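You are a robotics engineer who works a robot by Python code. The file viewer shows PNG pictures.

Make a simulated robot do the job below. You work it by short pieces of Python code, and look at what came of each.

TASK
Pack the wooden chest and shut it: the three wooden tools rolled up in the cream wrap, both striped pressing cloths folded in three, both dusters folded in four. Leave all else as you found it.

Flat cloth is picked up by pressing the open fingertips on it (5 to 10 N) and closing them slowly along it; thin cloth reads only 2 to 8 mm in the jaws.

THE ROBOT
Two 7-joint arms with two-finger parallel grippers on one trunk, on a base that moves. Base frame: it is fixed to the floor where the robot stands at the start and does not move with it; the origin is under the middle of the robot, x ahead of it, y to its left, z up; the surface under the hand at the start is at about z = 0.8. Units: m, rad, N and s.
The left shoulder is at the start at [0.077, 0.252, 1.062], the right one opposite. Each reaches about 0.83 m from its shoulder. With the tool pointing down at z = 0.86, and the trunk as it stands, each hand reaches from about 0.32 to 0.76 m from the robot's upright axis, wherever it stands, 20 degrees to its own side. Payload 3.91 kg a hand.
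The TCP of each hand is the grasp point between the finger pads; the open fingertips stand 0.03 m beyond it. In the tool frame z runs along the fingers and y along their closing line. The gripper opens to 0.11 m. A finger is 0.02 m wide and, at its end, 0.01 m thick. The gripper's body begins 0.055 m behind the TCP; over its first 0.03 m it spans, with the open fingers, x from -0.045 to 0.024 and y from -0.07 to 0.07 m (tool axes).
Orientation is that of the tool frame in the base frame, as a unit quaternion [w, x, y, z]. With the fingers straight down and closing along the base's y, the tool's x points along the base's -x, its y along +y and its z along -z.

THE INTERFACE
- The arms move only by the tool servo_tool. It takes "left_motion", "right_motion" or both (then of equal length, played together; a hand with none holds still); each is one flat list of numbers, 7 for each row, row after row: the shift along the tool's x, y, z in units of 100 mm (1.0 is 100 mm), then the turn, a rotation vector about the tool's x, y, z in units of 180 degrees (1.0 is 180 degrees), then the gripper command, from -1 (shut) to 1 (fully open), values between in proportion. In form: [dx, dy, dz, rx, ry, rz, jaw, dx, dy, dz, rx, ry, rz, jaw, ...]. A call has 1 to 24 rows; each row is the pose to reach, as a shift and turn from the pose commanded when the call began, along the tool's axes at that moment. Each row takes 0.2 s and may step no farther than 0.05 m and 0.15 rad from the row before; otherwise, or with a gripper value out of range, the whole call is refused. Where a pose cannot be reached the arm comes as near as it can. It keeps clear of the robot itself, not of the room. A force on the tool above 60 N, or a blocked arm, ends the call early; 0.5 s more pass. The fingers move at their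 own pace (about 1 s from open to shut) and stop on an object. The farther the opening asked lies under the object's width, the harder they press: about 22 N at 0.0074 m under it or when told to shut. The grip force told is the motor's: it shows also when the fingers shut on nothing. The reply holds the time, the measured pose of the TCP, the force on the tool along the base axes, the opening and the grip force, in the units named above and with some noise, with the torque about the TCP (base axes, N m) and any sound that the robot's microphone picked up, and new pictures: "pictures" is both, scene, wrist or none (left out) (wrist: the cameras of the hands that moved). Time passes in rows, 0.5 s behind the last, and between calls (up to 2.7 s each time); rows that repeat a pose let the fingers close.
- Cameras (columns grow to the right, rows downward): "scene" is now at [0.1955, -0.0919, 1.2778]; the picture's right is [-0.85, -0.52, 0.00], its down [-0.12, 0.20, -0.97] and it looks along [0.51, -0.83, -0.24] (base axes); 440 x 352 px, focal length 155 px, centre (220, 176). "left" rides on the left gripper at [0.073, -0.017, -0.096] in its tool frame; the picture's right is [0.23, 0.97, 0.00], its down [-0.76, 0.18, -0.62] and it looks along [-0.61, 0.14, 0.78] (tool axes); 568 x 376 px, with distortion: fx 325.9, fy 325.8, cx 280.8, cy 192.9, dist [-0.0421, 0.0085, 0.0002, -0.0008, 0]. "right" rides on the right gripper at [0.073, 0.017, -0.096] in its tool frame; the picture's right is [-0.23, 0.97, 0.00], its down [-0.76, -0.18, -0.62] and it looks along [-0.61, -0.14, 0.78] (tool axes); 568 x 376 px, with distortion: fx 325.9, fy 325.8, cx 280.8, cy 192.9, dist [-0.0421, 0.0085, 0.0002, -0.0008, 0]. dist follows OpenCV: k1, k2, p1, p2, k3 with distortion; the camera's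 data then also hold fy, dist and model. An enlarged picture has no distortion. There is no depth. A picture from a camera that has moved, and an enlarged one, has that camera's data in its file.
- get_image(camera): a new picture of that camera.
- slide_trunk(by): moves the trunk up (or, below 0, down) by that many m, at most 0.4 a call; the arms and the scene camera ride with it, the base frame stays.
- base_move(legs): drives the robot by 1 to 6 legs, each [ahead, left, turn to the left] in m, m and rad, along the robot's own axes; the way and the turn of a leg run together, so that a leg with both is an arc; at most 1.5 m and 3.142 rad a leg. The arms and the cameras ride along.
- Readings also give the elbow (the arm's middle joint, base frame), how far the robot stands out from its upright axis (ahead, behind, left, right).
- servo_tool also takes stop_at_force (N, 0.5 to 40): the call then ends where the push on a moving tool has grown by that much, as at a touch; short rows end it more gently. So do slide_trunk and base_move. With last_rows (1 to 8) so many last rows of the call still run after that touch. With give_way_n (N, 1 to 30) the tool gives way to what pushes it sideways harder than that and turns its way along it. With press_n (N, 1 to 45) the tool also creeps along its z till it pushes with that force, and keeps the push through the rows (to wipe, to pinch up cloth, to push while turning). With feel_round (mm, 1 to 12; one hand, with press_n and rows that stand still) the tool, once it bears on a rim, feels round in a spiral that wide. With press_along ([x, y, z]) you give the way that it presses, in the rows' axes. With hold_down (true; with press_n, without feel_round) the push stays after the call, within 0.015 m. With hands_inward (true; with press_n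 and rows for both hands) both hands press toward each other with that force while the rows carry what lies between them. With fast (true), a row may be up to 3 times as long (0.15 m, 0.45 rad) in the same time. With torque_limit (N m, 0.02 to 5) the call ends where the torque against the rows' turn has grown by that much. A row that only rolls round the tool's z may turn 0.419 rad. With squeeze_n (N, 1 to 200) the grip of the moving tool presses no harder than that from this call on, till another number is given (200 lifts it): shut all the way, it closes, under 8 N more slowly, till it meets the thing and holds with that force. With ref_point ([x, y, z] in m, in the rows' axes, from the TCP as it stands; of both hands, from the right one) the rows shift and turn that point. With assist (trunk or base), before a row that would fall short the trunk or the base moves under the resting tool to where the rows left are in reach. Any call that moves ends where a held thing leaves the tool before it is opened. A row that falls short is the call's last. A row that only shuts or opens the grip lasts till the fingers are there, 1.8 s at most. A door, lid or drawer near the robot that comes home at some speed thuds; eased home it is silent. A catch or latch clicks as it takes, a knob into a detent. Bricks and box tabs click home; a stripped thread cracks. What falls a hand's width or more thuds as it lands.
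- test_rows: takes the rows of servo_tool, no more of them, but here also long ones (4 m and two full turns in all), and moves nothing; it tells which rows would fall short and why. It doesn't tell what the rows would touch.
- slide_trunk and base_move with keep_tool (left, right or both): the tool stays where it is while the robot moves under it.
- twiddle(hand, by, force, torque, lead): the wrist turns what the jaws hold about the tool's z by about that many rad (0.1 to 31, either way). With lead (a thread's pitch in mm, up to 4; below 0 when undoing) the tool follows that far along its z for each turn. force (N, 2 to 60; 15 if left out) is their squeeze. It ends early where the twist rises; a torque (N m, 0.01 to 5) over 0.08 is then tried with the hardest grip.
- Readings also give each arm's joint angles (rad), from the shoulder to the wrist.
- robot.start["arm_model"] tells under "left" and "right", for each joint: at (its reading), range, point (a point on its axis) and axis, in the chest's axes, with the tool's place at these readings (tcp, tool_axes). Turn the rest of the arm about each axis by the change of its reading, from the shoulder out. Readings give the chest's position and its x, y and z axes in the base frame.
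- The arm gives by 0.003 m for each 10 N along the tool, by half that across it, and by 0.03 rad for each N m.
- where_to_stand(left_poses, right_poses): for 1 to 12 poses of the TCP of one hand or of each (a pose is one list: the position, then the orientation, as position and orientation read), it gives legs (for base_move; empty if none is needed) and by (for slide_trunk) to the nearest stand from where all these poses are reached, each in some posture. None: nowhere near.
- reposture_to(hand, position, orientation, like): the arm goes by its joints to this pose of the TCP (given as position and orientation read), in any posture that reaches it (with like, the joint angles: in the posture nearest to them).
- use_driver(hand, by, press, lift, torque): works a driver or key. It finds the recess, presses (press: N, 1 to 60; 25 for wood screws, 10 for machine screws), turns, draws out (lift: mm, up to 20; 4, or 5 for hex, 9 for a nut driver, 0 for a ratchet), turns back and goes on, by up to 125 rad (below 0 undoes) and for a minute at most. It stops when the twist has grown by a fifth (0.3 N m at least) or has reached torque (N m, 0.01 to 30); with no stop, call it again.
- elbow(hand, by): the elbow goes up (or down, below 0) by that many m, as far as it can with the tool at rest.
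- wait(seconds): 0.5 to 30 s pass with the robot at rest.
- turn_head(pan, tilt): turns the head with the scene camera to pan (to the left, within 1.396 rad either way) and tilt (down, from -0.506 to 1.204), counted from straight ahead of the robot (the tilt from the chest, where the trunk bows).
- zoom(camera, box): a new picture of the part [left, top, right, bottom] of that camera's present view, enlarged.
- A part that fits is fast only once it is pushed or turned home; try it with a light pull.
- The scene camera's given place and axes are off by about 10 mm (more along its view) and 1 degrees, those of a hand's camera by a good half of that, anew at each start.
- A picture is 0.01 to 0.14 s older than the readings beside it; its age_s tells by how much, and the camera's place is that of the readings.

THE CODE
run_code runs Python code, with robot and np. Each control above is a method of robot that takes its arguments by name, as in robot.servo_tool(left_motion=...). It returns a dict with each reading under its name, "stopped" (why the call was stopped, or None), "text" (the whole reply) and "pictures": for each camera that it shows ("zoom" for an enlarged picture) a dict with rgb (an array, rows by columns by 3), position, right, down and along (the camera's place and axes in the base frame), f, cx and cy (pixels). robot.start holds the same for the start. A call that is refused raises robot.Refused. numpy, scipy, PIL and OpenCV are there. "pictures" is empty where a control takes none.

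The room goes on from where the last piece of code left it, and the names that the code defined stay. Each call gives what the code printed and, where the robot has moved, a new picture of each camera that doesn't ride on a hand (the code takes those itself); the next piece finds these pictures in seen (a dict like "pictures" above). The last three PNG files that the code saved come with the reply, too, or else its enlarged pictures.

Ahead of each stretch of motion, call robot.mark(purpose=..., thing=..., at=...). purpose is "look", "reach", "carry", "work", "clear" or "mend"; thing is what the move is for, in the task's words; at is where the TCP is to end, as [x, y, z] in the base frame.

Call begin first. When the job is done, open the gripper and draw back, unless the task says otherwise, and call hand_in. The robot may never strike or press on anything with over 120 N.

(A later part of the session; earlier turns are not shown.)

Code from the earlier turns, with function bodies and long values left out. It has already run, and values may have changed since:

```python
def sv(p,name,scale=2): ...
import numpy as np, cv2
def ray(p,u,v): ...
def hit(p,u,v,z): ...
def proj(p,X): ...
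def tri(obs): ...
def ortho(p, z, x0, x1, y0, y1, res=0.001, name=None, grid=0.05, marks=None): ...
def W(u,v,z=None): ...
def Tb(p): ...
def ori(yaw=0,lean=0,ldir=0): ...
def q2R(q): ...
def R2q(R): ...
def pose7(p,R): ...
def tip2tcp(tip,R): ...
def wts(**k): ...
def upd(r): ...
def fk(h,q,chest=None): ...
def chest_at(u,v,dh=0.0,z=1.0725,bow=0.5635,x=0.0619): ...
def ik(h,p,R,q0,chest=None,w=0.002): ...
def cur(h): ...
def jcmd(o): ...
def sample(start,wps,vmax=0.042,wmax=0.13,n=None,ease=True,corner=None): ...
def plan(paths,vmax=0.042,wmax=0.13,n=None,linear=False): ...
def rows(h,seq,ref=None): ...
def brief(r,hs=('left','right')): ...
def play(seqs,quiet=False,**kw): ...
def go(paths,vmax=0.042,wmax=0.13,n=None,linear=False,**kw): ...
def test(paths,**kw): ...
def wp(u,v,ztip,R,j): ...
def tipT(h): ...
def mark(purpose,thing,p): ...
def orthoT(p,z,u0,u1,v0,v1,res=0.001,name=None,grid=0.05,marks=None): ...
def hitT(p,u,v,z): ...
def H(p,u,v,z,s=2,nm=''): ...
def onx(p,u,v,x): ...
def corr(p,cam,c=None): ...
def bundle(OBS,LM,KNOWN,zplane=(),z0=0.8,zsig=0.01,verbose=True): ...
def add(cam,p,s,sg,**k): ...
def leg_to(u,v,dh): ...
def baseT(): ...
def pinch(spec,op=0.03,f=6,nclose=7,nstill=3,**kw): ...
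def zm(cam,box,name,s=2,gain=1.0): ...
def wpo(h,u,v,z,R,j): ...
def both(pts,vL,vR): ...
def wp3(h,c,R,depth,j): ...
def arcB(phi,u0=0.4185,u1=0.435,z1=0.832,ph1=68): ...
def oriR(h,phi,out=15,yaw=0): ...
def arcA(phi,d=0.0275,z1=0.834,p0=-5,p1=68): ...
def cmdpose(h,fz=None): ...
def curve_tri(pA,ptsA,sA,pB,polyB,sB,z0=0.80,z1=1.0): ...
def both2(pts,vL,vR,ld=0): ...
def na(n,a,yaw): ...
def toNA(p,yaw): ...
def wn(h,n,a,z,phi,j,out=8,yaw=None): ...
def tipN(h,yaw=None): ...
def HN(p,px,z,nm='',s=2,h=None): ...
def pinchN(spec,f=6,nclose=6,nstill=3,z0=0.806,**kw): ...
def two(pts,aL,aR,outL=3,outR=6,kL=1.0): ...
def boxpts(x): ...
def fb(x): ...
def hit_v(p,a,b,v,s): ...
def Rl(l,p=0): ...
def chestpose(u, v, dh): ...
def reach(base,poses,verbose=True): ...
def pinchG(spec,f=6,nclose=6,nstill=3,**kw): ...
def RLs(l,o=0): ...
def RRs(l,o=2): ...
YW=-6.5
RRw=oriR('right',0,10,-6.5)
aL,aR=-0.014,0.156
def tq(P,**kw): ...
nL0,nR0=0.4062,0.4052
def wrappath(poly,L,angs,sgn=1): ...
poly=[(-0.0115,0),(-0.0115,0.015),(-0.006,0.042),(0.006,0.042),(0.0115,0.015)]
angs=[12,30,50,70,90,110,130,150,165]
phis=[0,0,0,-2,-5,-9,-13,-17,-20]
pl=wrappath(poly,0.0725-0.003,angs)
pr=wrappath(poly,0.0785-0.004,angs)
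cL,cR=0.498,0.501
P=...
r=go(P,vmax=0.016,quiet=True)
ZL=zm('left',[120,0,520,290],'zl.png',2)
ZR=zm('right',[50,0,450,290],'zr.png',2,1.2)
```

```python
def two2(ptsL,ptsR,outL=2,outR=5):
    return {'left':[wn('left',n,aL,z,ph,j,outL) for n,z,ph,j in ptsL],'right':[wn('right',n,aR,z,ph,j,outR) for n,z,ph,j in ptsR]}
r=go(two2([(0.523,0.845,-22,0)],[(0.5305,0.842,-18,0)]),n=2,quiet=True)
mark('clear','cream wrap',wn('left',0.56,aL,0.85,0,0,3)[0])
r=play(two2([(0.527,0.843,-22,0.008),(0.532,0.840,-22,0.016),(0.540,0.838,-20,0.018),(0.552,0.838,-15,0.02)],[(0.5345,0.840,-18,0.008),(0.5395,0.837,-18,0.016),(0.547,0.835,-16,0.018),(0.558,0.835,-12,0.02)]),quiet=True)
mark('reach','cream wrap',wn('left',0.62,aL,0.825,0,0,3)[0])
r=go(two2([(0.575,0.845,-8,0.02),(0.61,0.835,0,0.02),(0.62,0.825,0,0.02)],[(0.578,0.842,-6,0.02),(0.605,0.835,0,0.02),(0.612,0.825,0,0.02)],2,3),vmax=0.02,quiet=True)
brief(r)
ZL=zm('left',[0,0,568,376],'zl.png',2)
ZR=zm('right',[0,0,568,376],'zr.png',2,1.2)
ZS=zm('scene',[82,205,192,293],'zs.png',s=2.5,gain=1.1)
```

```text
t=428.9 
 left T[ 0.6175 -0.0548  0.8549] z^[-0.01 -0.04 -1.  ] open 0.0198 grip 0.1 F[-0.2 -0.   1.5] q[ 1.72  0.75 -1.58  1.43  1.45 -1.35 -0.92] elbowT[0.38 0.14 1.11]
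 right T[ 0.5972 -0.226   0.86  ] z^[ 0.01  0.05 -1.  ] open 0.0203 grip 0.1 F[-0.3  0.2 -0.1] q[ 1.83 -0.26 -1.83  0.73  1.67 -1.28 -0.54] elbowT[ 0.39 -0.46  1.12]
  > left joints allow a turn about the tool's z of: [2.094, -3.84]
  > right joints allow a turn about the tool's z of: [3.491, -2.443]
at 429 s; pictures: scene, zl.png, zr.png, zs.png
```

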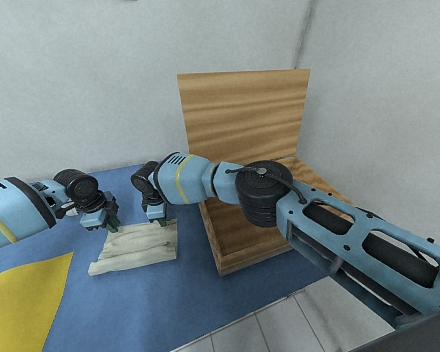

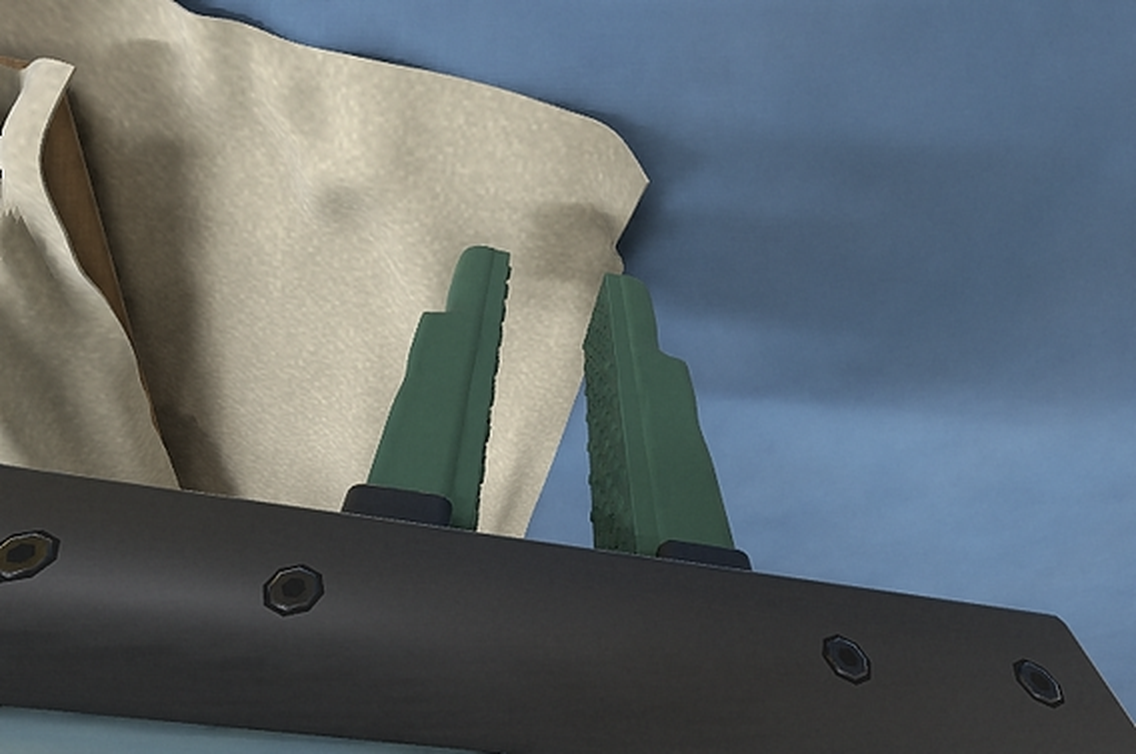

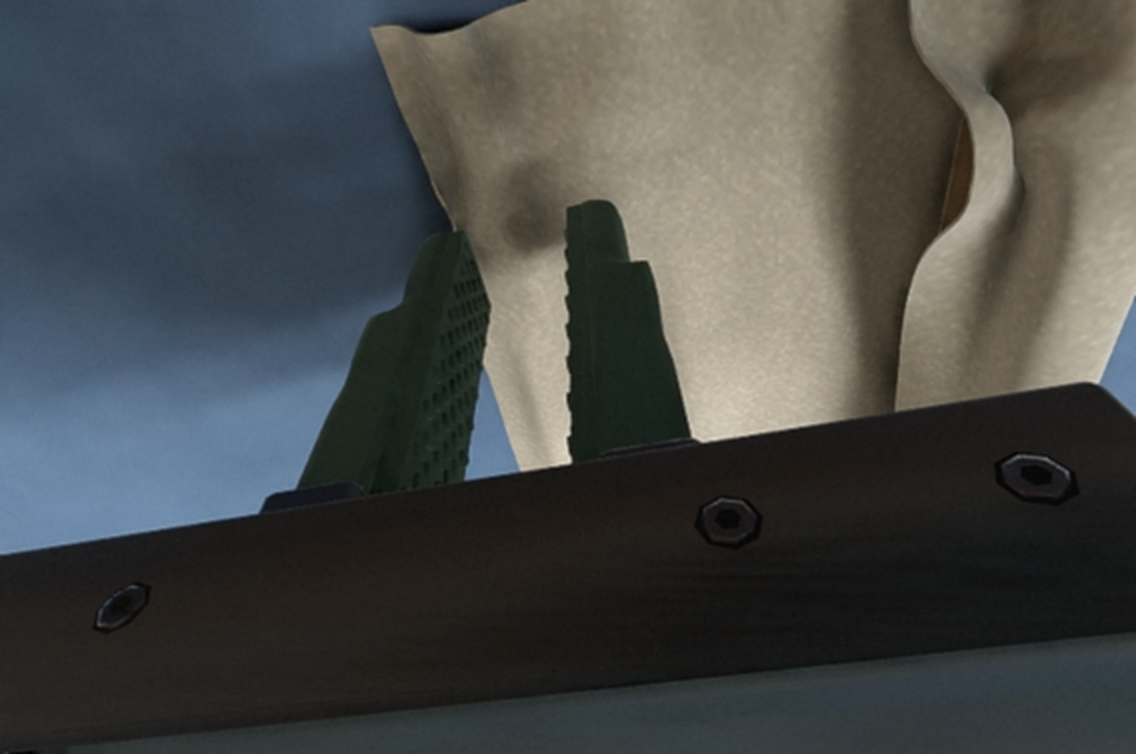

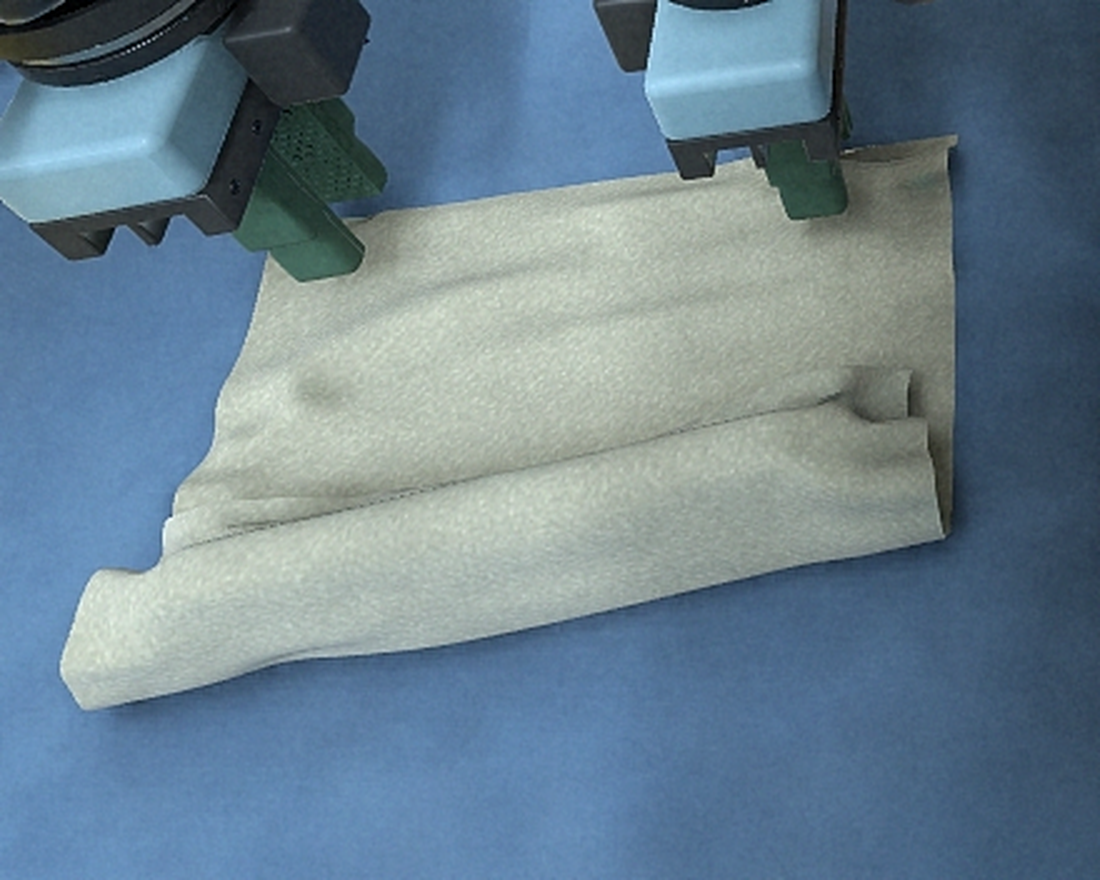

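```python
Z1=zm('left',[0,0,130,250],'z1.png',2,1.2)
Z2=zm('right',[420,0,568,210],'z2.png',2,1.3)
for nm,px,z in [('L far corner',(648,182),0.802),('L far edge',(617,246),0.802),('L far edge',(622,270),0.802),('L far edge',(585,375),0.802),('L far edge',(525,538),0.802),('pale far L',(70,100),0.808),('pale far L2',(130,330),0.808)]: HN(ZL,px,z,nm)
print(tipN('left'))
for nm,px,z in [('R far corner',(371,28),0.807),('R far edge',(432,180),0.807),('R far edge',(453,230),0.807),('R far edge',(487,375),0.807),('R far edge',(519,470),0.807),('pale far R',(955,160),0.812)]: HN(ZR,px,z,nm)
print(toNA(tipT('right'),YW), tipN('right'))
for nm,px,z in [('near bottom L',(88,708),0.803),('near',(300,660),0.803),('near',(600,612),0.803),('near R',(945,537),0.803),('crest',(170,555),0.844),('crest',(500,472),0.844),('crest',(780,412),0.844)]: HN(ZS,px,z,nm,s=2.5)
```

```text
L far corner [ 0.6383 -0.0369]
L far edge [ 0.6359 -0.0191]
L far edge [ 0.6391 -0.0128]
L far edge [0.6387 0.0239]
L far edge [0.6366 0.1078]
pale far L [ 0.5132 -0.0282]
pale far L2 [0.5129 0.0329]
[ 0.6197 -0.0142  0.8249]
R far corner [0.6406 0.2013]
R far edge [0.64   0.1689]
R far edge [0.6395 0.1557]
R far edge [0.6455 0.1088]
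R far edge [0.6476 0.0654]
pale far R [0.524  0.1483]
[0.61896106 0.15539692] [0.612  0.1562 0.825 ]
near bottom L [ 0.4839 -0.0566]
near [0.4855 0.0008]
near [0.4821 0.0873]
near R [0.4839 0.1918]
crest [ 0.5059 -0.0227]
crest [0.5124 0.0663]
crest [0.5151 0.1481]
at 429 s; pictures: z1.png, z2.png
```

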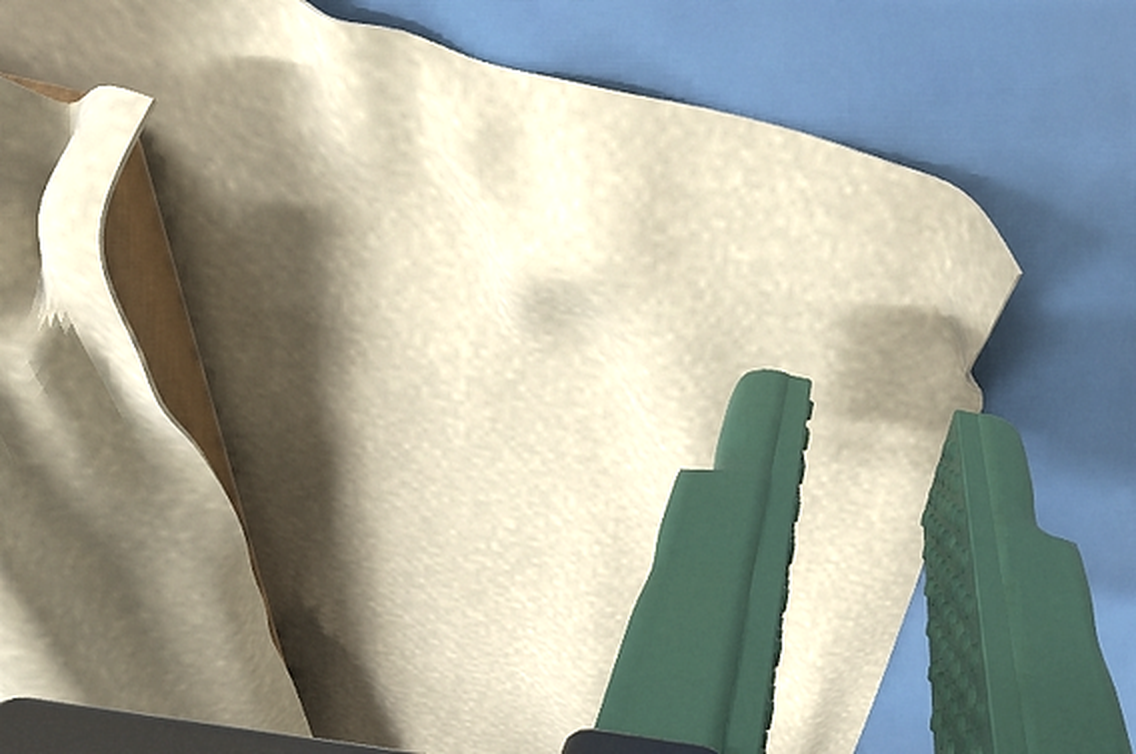

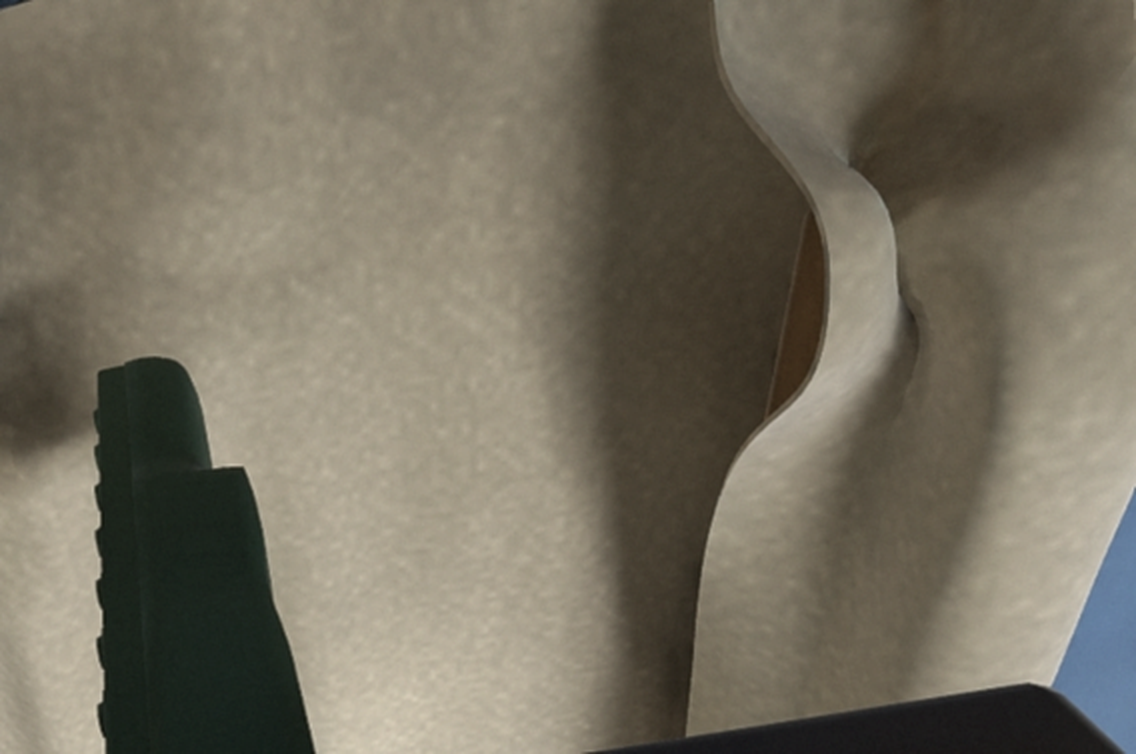

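```python
nL0,nR0=0.6240,0.6185
r=go({'left':[wn('left',nL0,aL+0.002,0.807,0,0.019,2)],'right':[wn('right',nR0,aR,0.807,0,0.019,2)]},vmax=0.015,quiet=True)
r=pinchN({'left':(nL0,aL+0.002,0.019,-0.007,2,0),'right':(nR0,aR,0.019,-0.007,2,0)},f=6.5)
print(tipN('left'),tipN('right'))
ZL=zm('left',[0,0,400,290],'zl.png',2)
ZR=zm('right',[168,0,568,290],'zr.png',2,1.3)
```

```text
t=432.9 
 left T[ 0.6159 -0.0571  0.8321] z^[-0.   -0.03 -1.  ] open 0.0006 grip 22.1 F[ 2.1 -0.4  8. ] q[ 1.69  0.73 -1.59  1.41  1.41 -1.32 -0.92] elbowT[0.38 0.14 1.1 ]
 right T[ 0.5983 -0.2253  0.8351] z^[ 0.01  0.03 -1.  ] open 0.0063 grip 14.4 F[ 2.3 -0.7  4.9] q[ 1.7  -0.29 -1.65  0.63  1.43 -1.34 -0.58] elbowT[ 0.38 -0.44  1.09]
  > left joints allow a turn about the tool's z of: [2.094, -4.014]
  > right joints allow a turn about the tool's z of: [3.491, -2.443]
 rows 10 err 0.0072
[ 0.6185 -0.0122  0.8021] [0.6131 0.1559 0.8001]
at 433 s; pictures: scene, zl.png, zr.png
```

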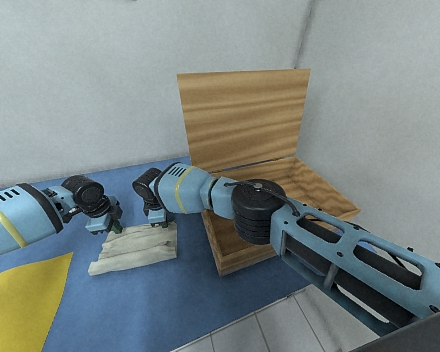

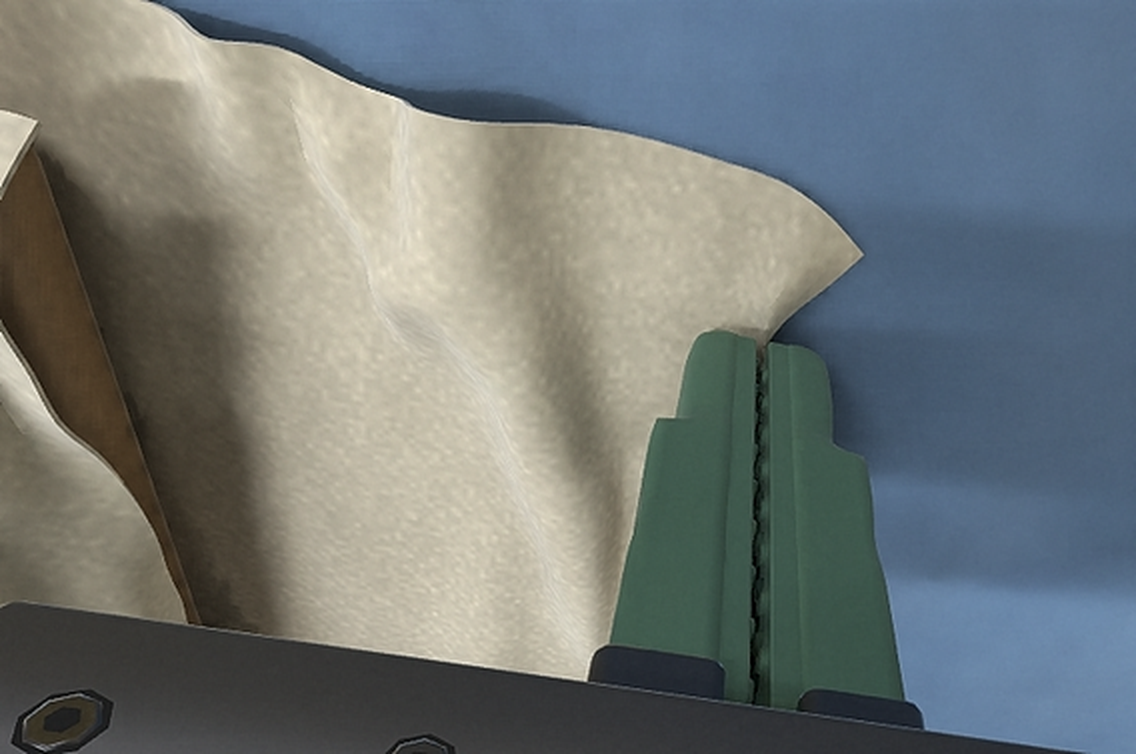

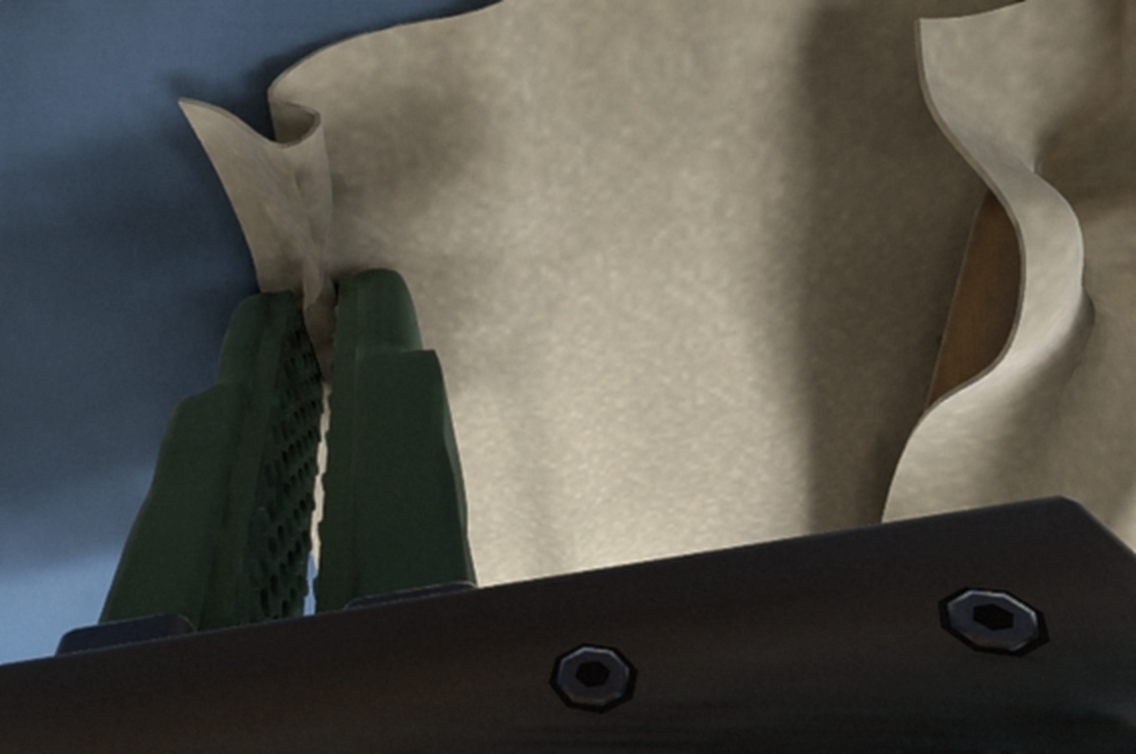

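```python
poly2=[(-0.0115,0),(-0.014,0.02),(-0.007,0.045),(0.007,0.045),(0.018,0.01)]
aL=-0.012
cL,cR=0.5005,0.5035
angs=[12,28,48,68,88,108,128,150,172,195,212,226]
phis=[0,0,0,2,5,8,12,16,20,24,27,28]
pl=wrappath(poly2,0.1055-0.003,angs,-1); pr=wrappath(poly2,0.095-0.003,angs,-1)
print(np.round(pl,3).tolist()); print(np.round(pr,3).tolist())
PF={'left':[wn('left',cL+x,aL,0.8025+z,ph,0,2) for (x,z),ph in zip(pl,phis)],
   'right':[wn('right',cR+x,aR,0.80+z,ph,0,3) for i,((x,z),ph) in enumerate(zip(pr,phis))]}
mark('work','cream wrap',PF['left'][-1][0])
test(PF,vmax=0.016)
r=go({h:PF[h][:1] for h in PF},vmax=0.012,quiet=True); brief(r)
ZL=zm('left',[0,0,400,290],'zl.png',2)
```

```text
[[0.112, 0.021], [0.102, 0.048], [0.08, 0.076], [0.05, 0.095], [0.017, 0.102], [-0.01, 0.099], [-0.028, 0.089], [-0.042, 0.073], [-0.049, 0.053], [-0.048, 0.034], [-0.043, 0.023], [-0.036, 0.015]]
[[0.101, 0.019], [0.093, 0.043], [0.073, 0.068], [0.046, 0.085], [0.017, 0.092], [-0.007, 0.089], [-0.021, 0.081], [-0.033, 0.068], [-0.038, 0.051], [-0.038, 0.037], [-0.034, 0.028], [-0.029, 0.022]]
N 19 every row is in reach
t=434.0 
 left T[ 0.6078 -0.0554  0.8521] z^[-0.   -0.04 -1.  ] open 0.0006 grip 22.0 F[-0.3 -0.1  1.3] q[ 1.71  0.77 -1.57  1.48  1.42 -1.35 -0.88] elbowT[0.38 0.15 1.11]
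 right T[ 0.5892 -0.2247  0.8521] z^[ 0.    0.05 -1.  ] open 0.0063 grip 14.5 F[ 0.1 -0.2  0.1] q[ 1.73 -0.23 -1.63  0.78  1.43 -1.36 -0.51] elbowT[ 0.39 -0.46  1.1 ]
  > left joints allow a turn about the tool's z of: [2.094, -3.84]
  > right joints allow a turn about the tool's z of: [3.491, -2.443]
at 434 s; pictures: scene, zl.png
```

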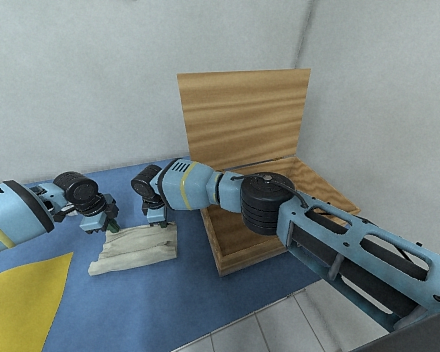

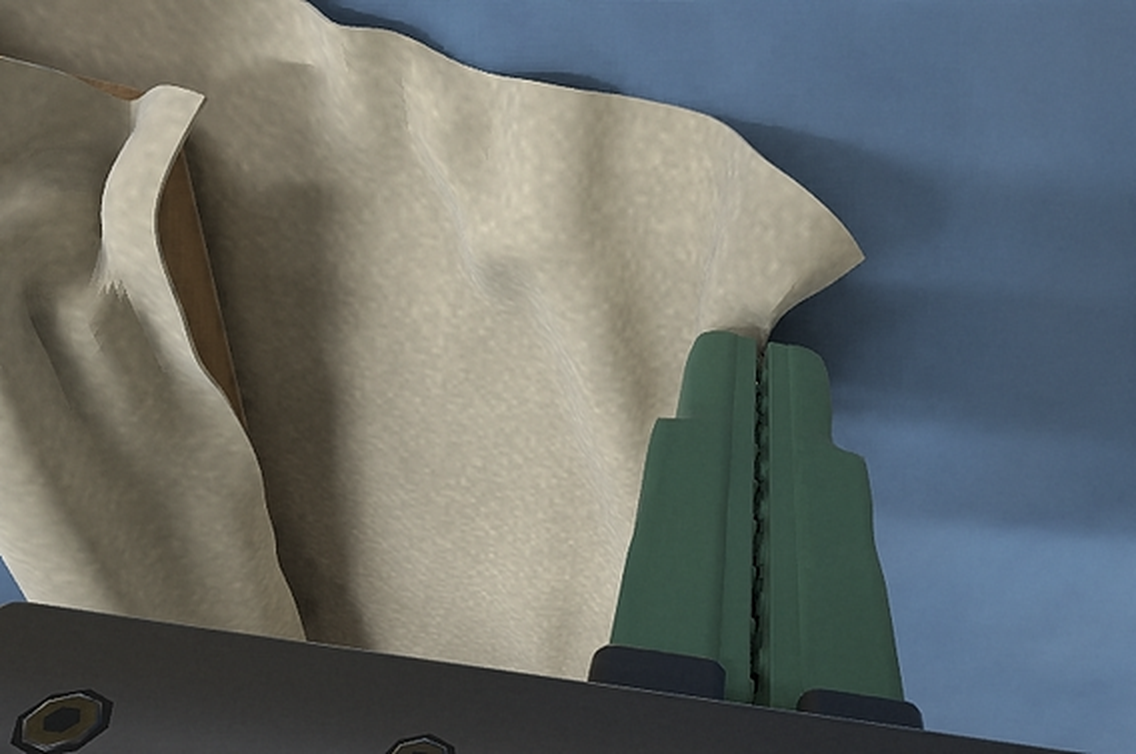

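```python
pl=wrappath(poly2,0.108-0.003,angs,-1)
PF['left']=[wn('left',cL+x,aL,0.8025+z,ph,0,2) for (x,z),ph in zip(pl,phis)]
r=go({h:PF[h][1:10] for h in PF},vmax=0.016,quiet=True); brief(r)
print(tipN('left'),tipN('right'))
ZL=zm('left',[100,0,568,320],'zl.png',2)
ZR=zm('right',[0,0,468,320],'zr.png',2,1.2)
ZS=zm('scene',[82,205,192,293],'zs.png',s=2.5,gain=1.1)
```

```text
t=437.8 
 left T[ 0.4367 -0.0369  0.8632] z^[ 0.4  -0.08 -0.91] open 0.0006 grip 22.3 F[-0.3 -1.2  1.1] q[ 1.52  1.26 -1.64  2.41  0.71 -1.17 -0.29] elbowT[0.25 0.26 1.12]
 right T[ 0.4399 -0.2074  0.8682] z^[ 0.41  0.01 -0.91] open 0.0063 grip 14.7 F[-0.1 -0.2  0.6] q[ 1.82 -0.11 -1.85  1.73  0.96 -1.44  0.42] elbowT[ 0.4  -0.51  1.12]
  > left joints allow a turn about the tool's z of: [2.967, -3.491]
  > right joints allow a turn about the tool's z of: [3.316, -2.094]
[ 0.4502 -0.0116  0.8358] [0.4657 0.1554 0.8358]
at 438 s; pictures: scene, zl.png, zr.png, zs.png
```

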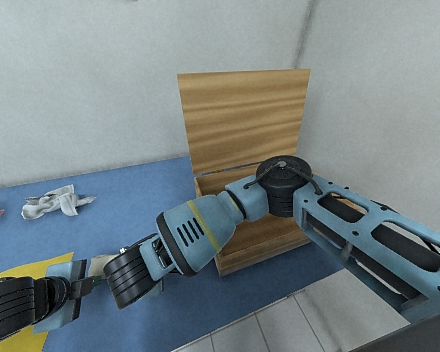

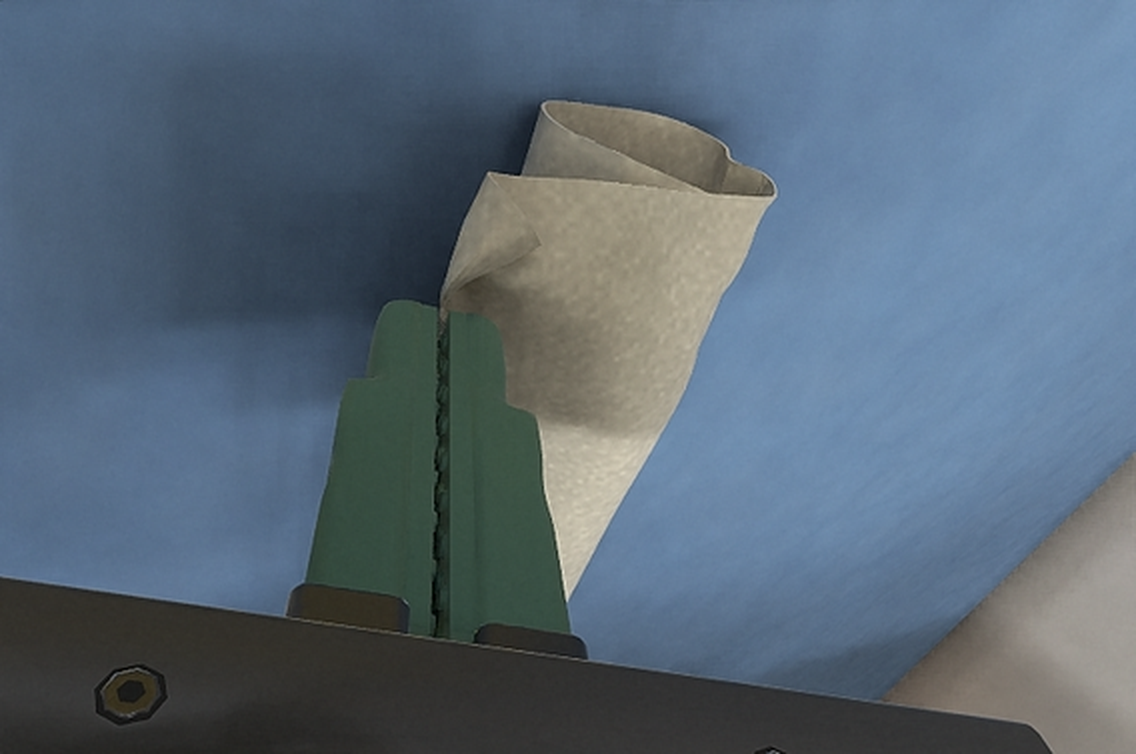

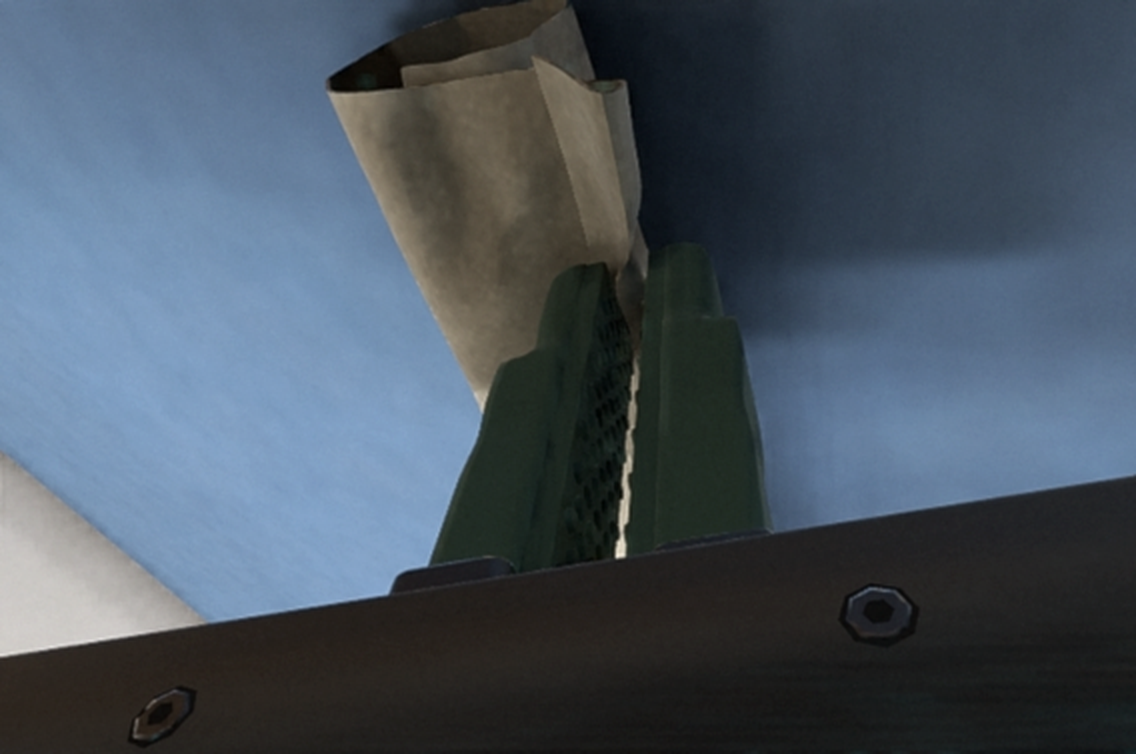

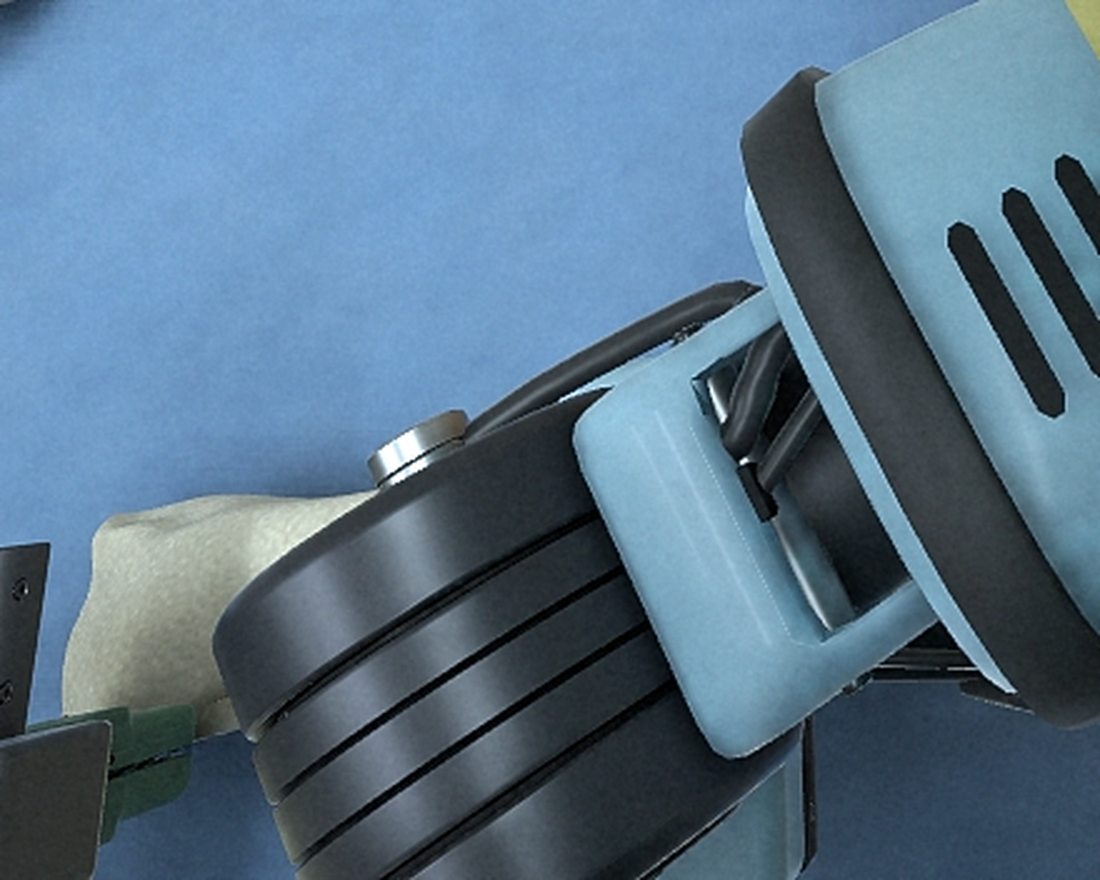

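```python
for z in (0.81,0.83,0.845):
    print('z',z)
    for nm,px in [('L far',(776,190)),('L far',(722,295)),('L far',(680,400)),('L far',(600,535))]: HN(ZL,px,z,nm)
    for nm,px in [('R far',(328,88)),('R far',(400,245)),('R far',(480,405))]: HN(ZR,px,z+0.005,nm)
HN(ZL,(545,103),0.806,'L near fold'); HN(ZR,(565,3),0.811,'R near fold')
```

```text
z 0.81
L far [ 0.55   -0.0376]
L far [ 0.5504 -0.0075]
L far [0.556  0.0301]
L far [0.5525 0.0925]
R far [0.5538 0.1916]
R far [0.5568 0.154 ]
R far [0.5582 0.1011]
z 0.83
L far [ 0.5254 -0.0453]
L far [ 0.5258 -0.0197]
L far [0.5306 0.0121]
L far [0.5276 0.065 ]
R far [0.5305 0.1964]
R far [0.5329 0.1648]
R far [0.5341 0.1203]
z 0.845
L far [ 0.5071 -0.051 ]
L far [ 0.5074 -0.0289]
L far [ 0.5115 -0.0013]
L far [0.5089 0.0444]
R far [0.513 0.2  ]
R far [0.5151 0.1728]
R far [0.5161 0.1346]
L near fold [ 0.4784 -0.05  ]
R near fold [0.4911 0.1984]
at 438 s; pictures: none, as the robot has not moved
```

```python
print(np.round(pl[-2:],3),np.round(pr[-2:],3))
r=go(two2([(0.456,0.824,27,0),(0.463,0.814,28,0)],[(0.469,0.826,27,0),(0.473,0.818,28,0)],2,3),vmax=0.01,quiet=True); brief(r)
mark('clear','cream wrap',wn('left',0.42,aL,0.85,20,0,3)[0])
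r=play(two2([(0.459,0.813,28,0.008),(0.455,0.812,28,0.016),(0.447,0.812,27,0.018),(0.435,0.817,25,0.02)],[(0.471,0.817,28,0.010),(0.467,0.815,28,0.018),(0.459,0.813,27,0.02),(0.445,0.817,25,0.022)],2,3),quiet=True)
P={'left':[wn('left',0.42,aL-0.015,0.835,18,0.022,3),wn('left',0.43,aL-0.06,0.86,8,0.024,4),wn('left',0.46,aL-0.10,0.865,0,0.024,5)],
   'right':[wn('right',0.428,aR,0.835,18,0.03,4),wn('right',0.44,aR-0.01,0.865,10,0.045,6),wn('right',0.47,aR-0.03,0.885,3,0.06,8)]}
r=go(P,vmax=0.025,quiet=True); brief(r)
ZL=zm('left',[100,0,568,320],'zl.png',2)
ZR=zm('right',[0,0,568,376],'zr.png',2,1.2)
ZS=zm('scene',[82,205,192,293],'zs.png',s=2.5,gain=1.1)
```

```text
[[-0.045  0.021]
 [-0.038  0.013]] [[-0.034  0.028]
 [-0.029  0.022]]
t=439.3 
 left T[ 0.4474 -0.0376  0.8403] z^[ 0.46 -0.09 -0.88] open 0.0006 grip 21.3 F[-0.5 -1.9  1.4] q[ 1.48  1.24 -1.7   2.36  0.53 -1.1  -0.22] elbowT[0.25 0.25 1.11]
 right T[ 0.4453 -0.2089  0.85  ] z^[ 0.47 -0.   -0.88] open 0.0063 grip 14.7 F[-0.2  0.3  1.9] q[ 1.8  -0.13 -1.91  1.71  0.87 -1.44  0.46] elbowT[ 0.4  -0.5   1.11]
  > left joints allow a turn about the tool's z of: [3.142, -4.712]
  > right joints allow a turn about the tool's z of: [3.491, -1.571]
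t=443.2 
 left T[0.4704 0.0619 0.8947] z^[-0.01 -0.09 -1.  ] open 0.0236 grip 0.1 F[-0.4 -0.1  1.1] q[ 1.69  1.35 -1.54  2.03  1.48 -1.33 -0.93] elbowT[0.24 0.27 1.15]
 right T[ 0.458  -0.1825  0.919 ] z^[ 0.06  0.13 -0.99] open 0.0602 grip 0.0 F[-0.1 -0.2  0.4] q[ 1.81 -0.08 -1.61  1.52  1.35 -1.4   0.08] elbowT[ 0.4  -0.51  1.12]
  > left joints allow a turn about the tool's z of: [1.92, -3.84]
  > right joints allow a turn about the tool's z of: [3.316, -2.967]
at 443 s; pictures: scene, zl.png, zr.png, zs.png
```

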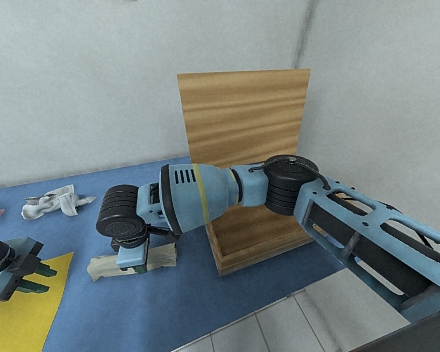

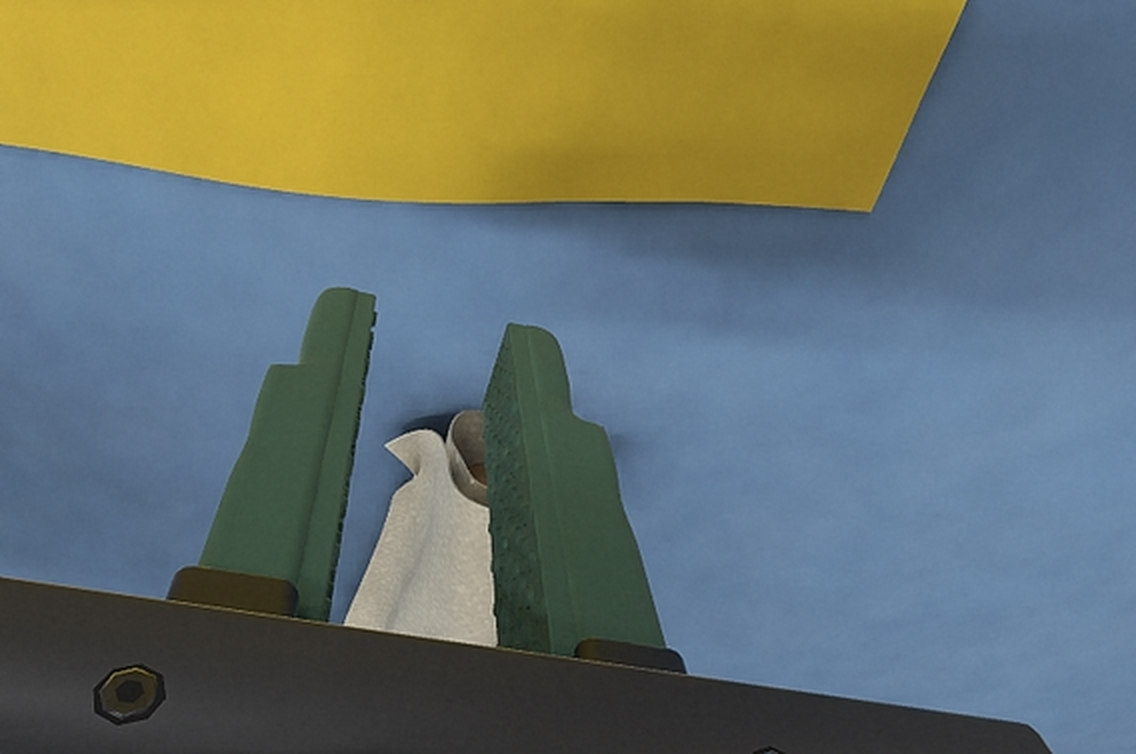

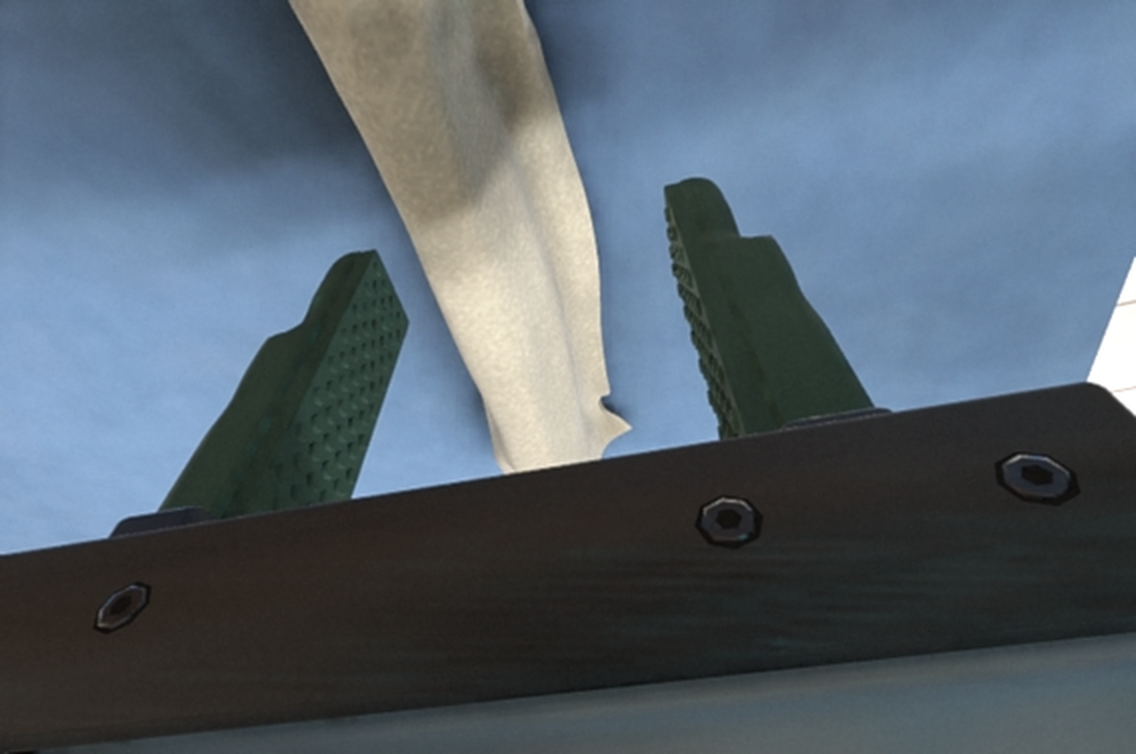

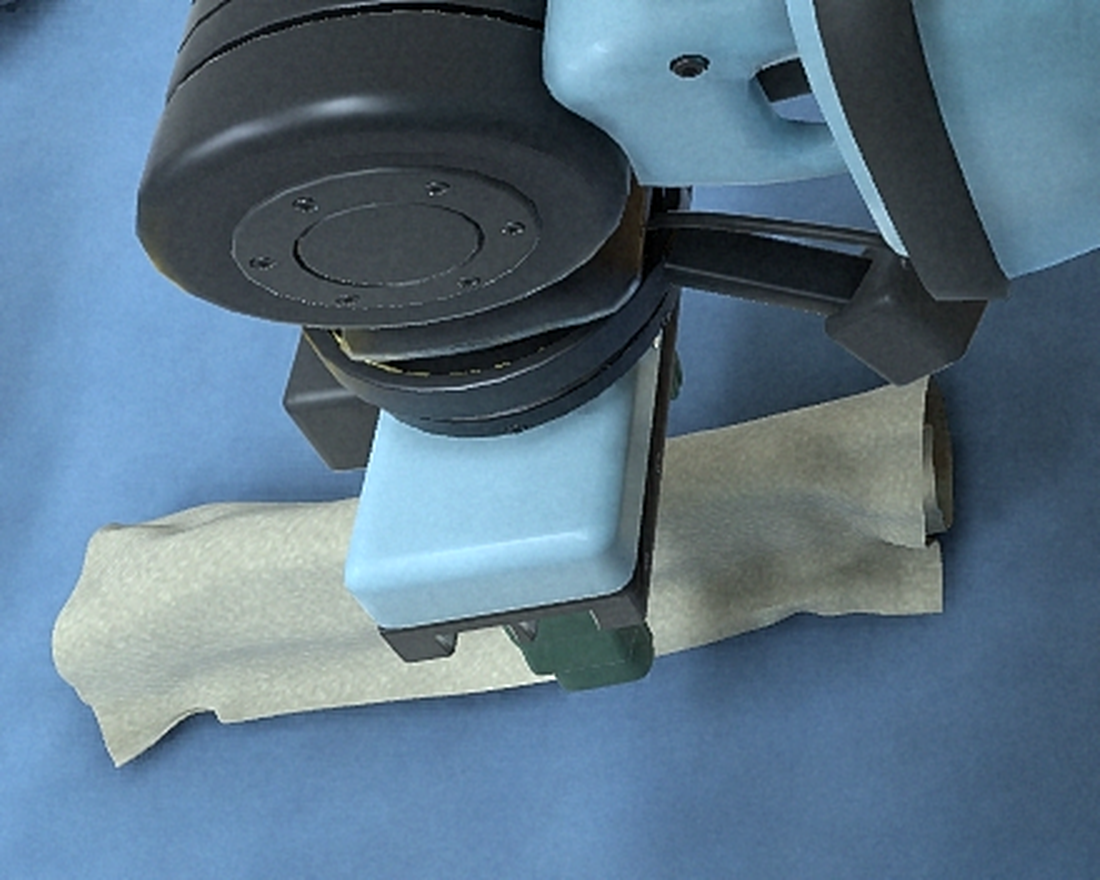

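```python
Z1=zm('left',[235,160,335,250],'z1.png',2,1.1)
for nm,px,z in [('tail',(525,0),0.807),('tail',(580,170),0.807),('tail',(601,290),0.807),('tail',(608,390),0.807),('tail foot',(510,170),0.809),('tail foot',(565,300),0.809)]: HN(ZR,px,z,nm)
for z in (0.81,0.83,0.85):
    for nm,px in [('far',(290,0)),('far',(400,215)),('far',(480,395))]: HN(ZR,px,z,nm+str(z))
for nm,px,z in [('tail',(220,722),0.802),('tail',(550,680),0.802),('tail',(790,617),0.802),('tail R',(942,610),0.802),('foot',(300,655),0.804),('crest',(300,503),0.845),('crest',(700,430),0.845),('crest R',(927,378),0.845),('L end',(55,650),0.83)]: HN(ZS,px,z,nm,s=2.5)
```

```text
tail [0.4764 0.1526]
tail [0.4715 0.1006]
tail [0.4734 0.0497]
tail [ 0.4803 -0.0078]
tail foot [0.4937 0.1065]
tail foot [0.4878 0.0494]
far0.81 [0.538  0.1671]
far0.81 [0.5355 0.099 ]
far0.81 [0.5374 0.004 ]
far0.83 [0.529  0.1708]
far0.83 [0.5268 0.1099]
far0.83 [0.5285 0.0249]
far0.85 [0.52   0.1745]
far0.85 [0.5181 0.1208]
far0.85 [0.5196 0.0458]
tail [ 0.4732 -0.0176]
tail [0.4661 0.0755]
tail [0.4701 0.1448]
tail R [0.4631 0.191 ]
foot [0.4869 0.0011]
crest [0.514  0.0106]
crest [0.5138 0.1247]
crest R [0.5171 0.1932]
L end [ 0.4913 -0.0541]
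at 443 s; pictures: z1.png
```

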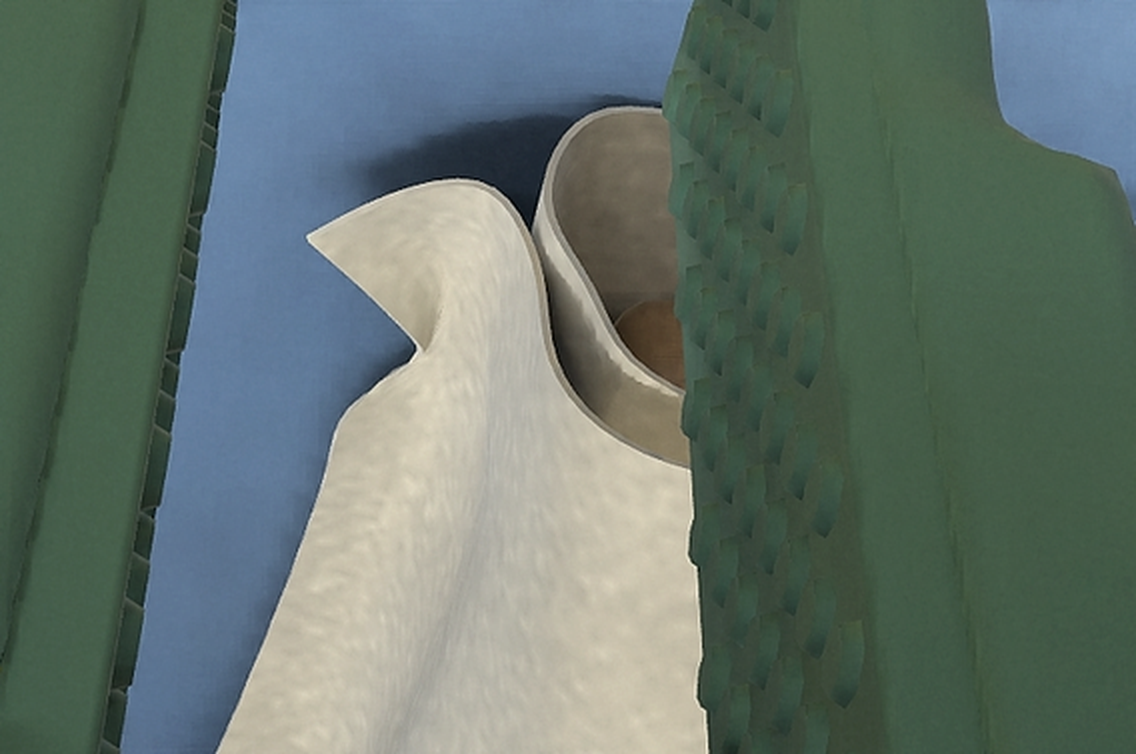

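```python
G=(0.4968,-0.130)
mark('reach','rolled cream wrap',W(G[0],G[1],0.84))
r=go({'right':[wp(0.490,-0.14,0.88,RRw,0.06),wp(G[0],G[1],0.86,RRw,0.06),wp(G[0],G[1],0.825,RRw,0.058),wp(G[0],G[1],0.8085,RRw,0.056)]},vmax=0.018,quiet=True)
brief(r,('right',)); print(tipT('right'))
ZR=zm('right',[100,0,468,260],'zr.png',2,1.2)
Z1=zm('left',[215,150,345,270],'z1.png',2,1.1)
```

```text
t=445.0 
 right T[ 0.4961 -0.1347  0.8381] z^[ 0.02  0.17 -0.98] open 0.0557 grip 0.0 F[ 0.4  0.1 -0.1] q[ 1.65 -0.27 -1.65  1.06  1.33 -1.26 -0.18] elbowT[ 0.38 -0.45  1.08]
  > right joints allow a turn about the tool's z of: [3.316, -2.793]
[ 0.49657191 -0.1294945   0.8085542 ]
at 445 s; pictures: scene, zr.png, z1.png
```

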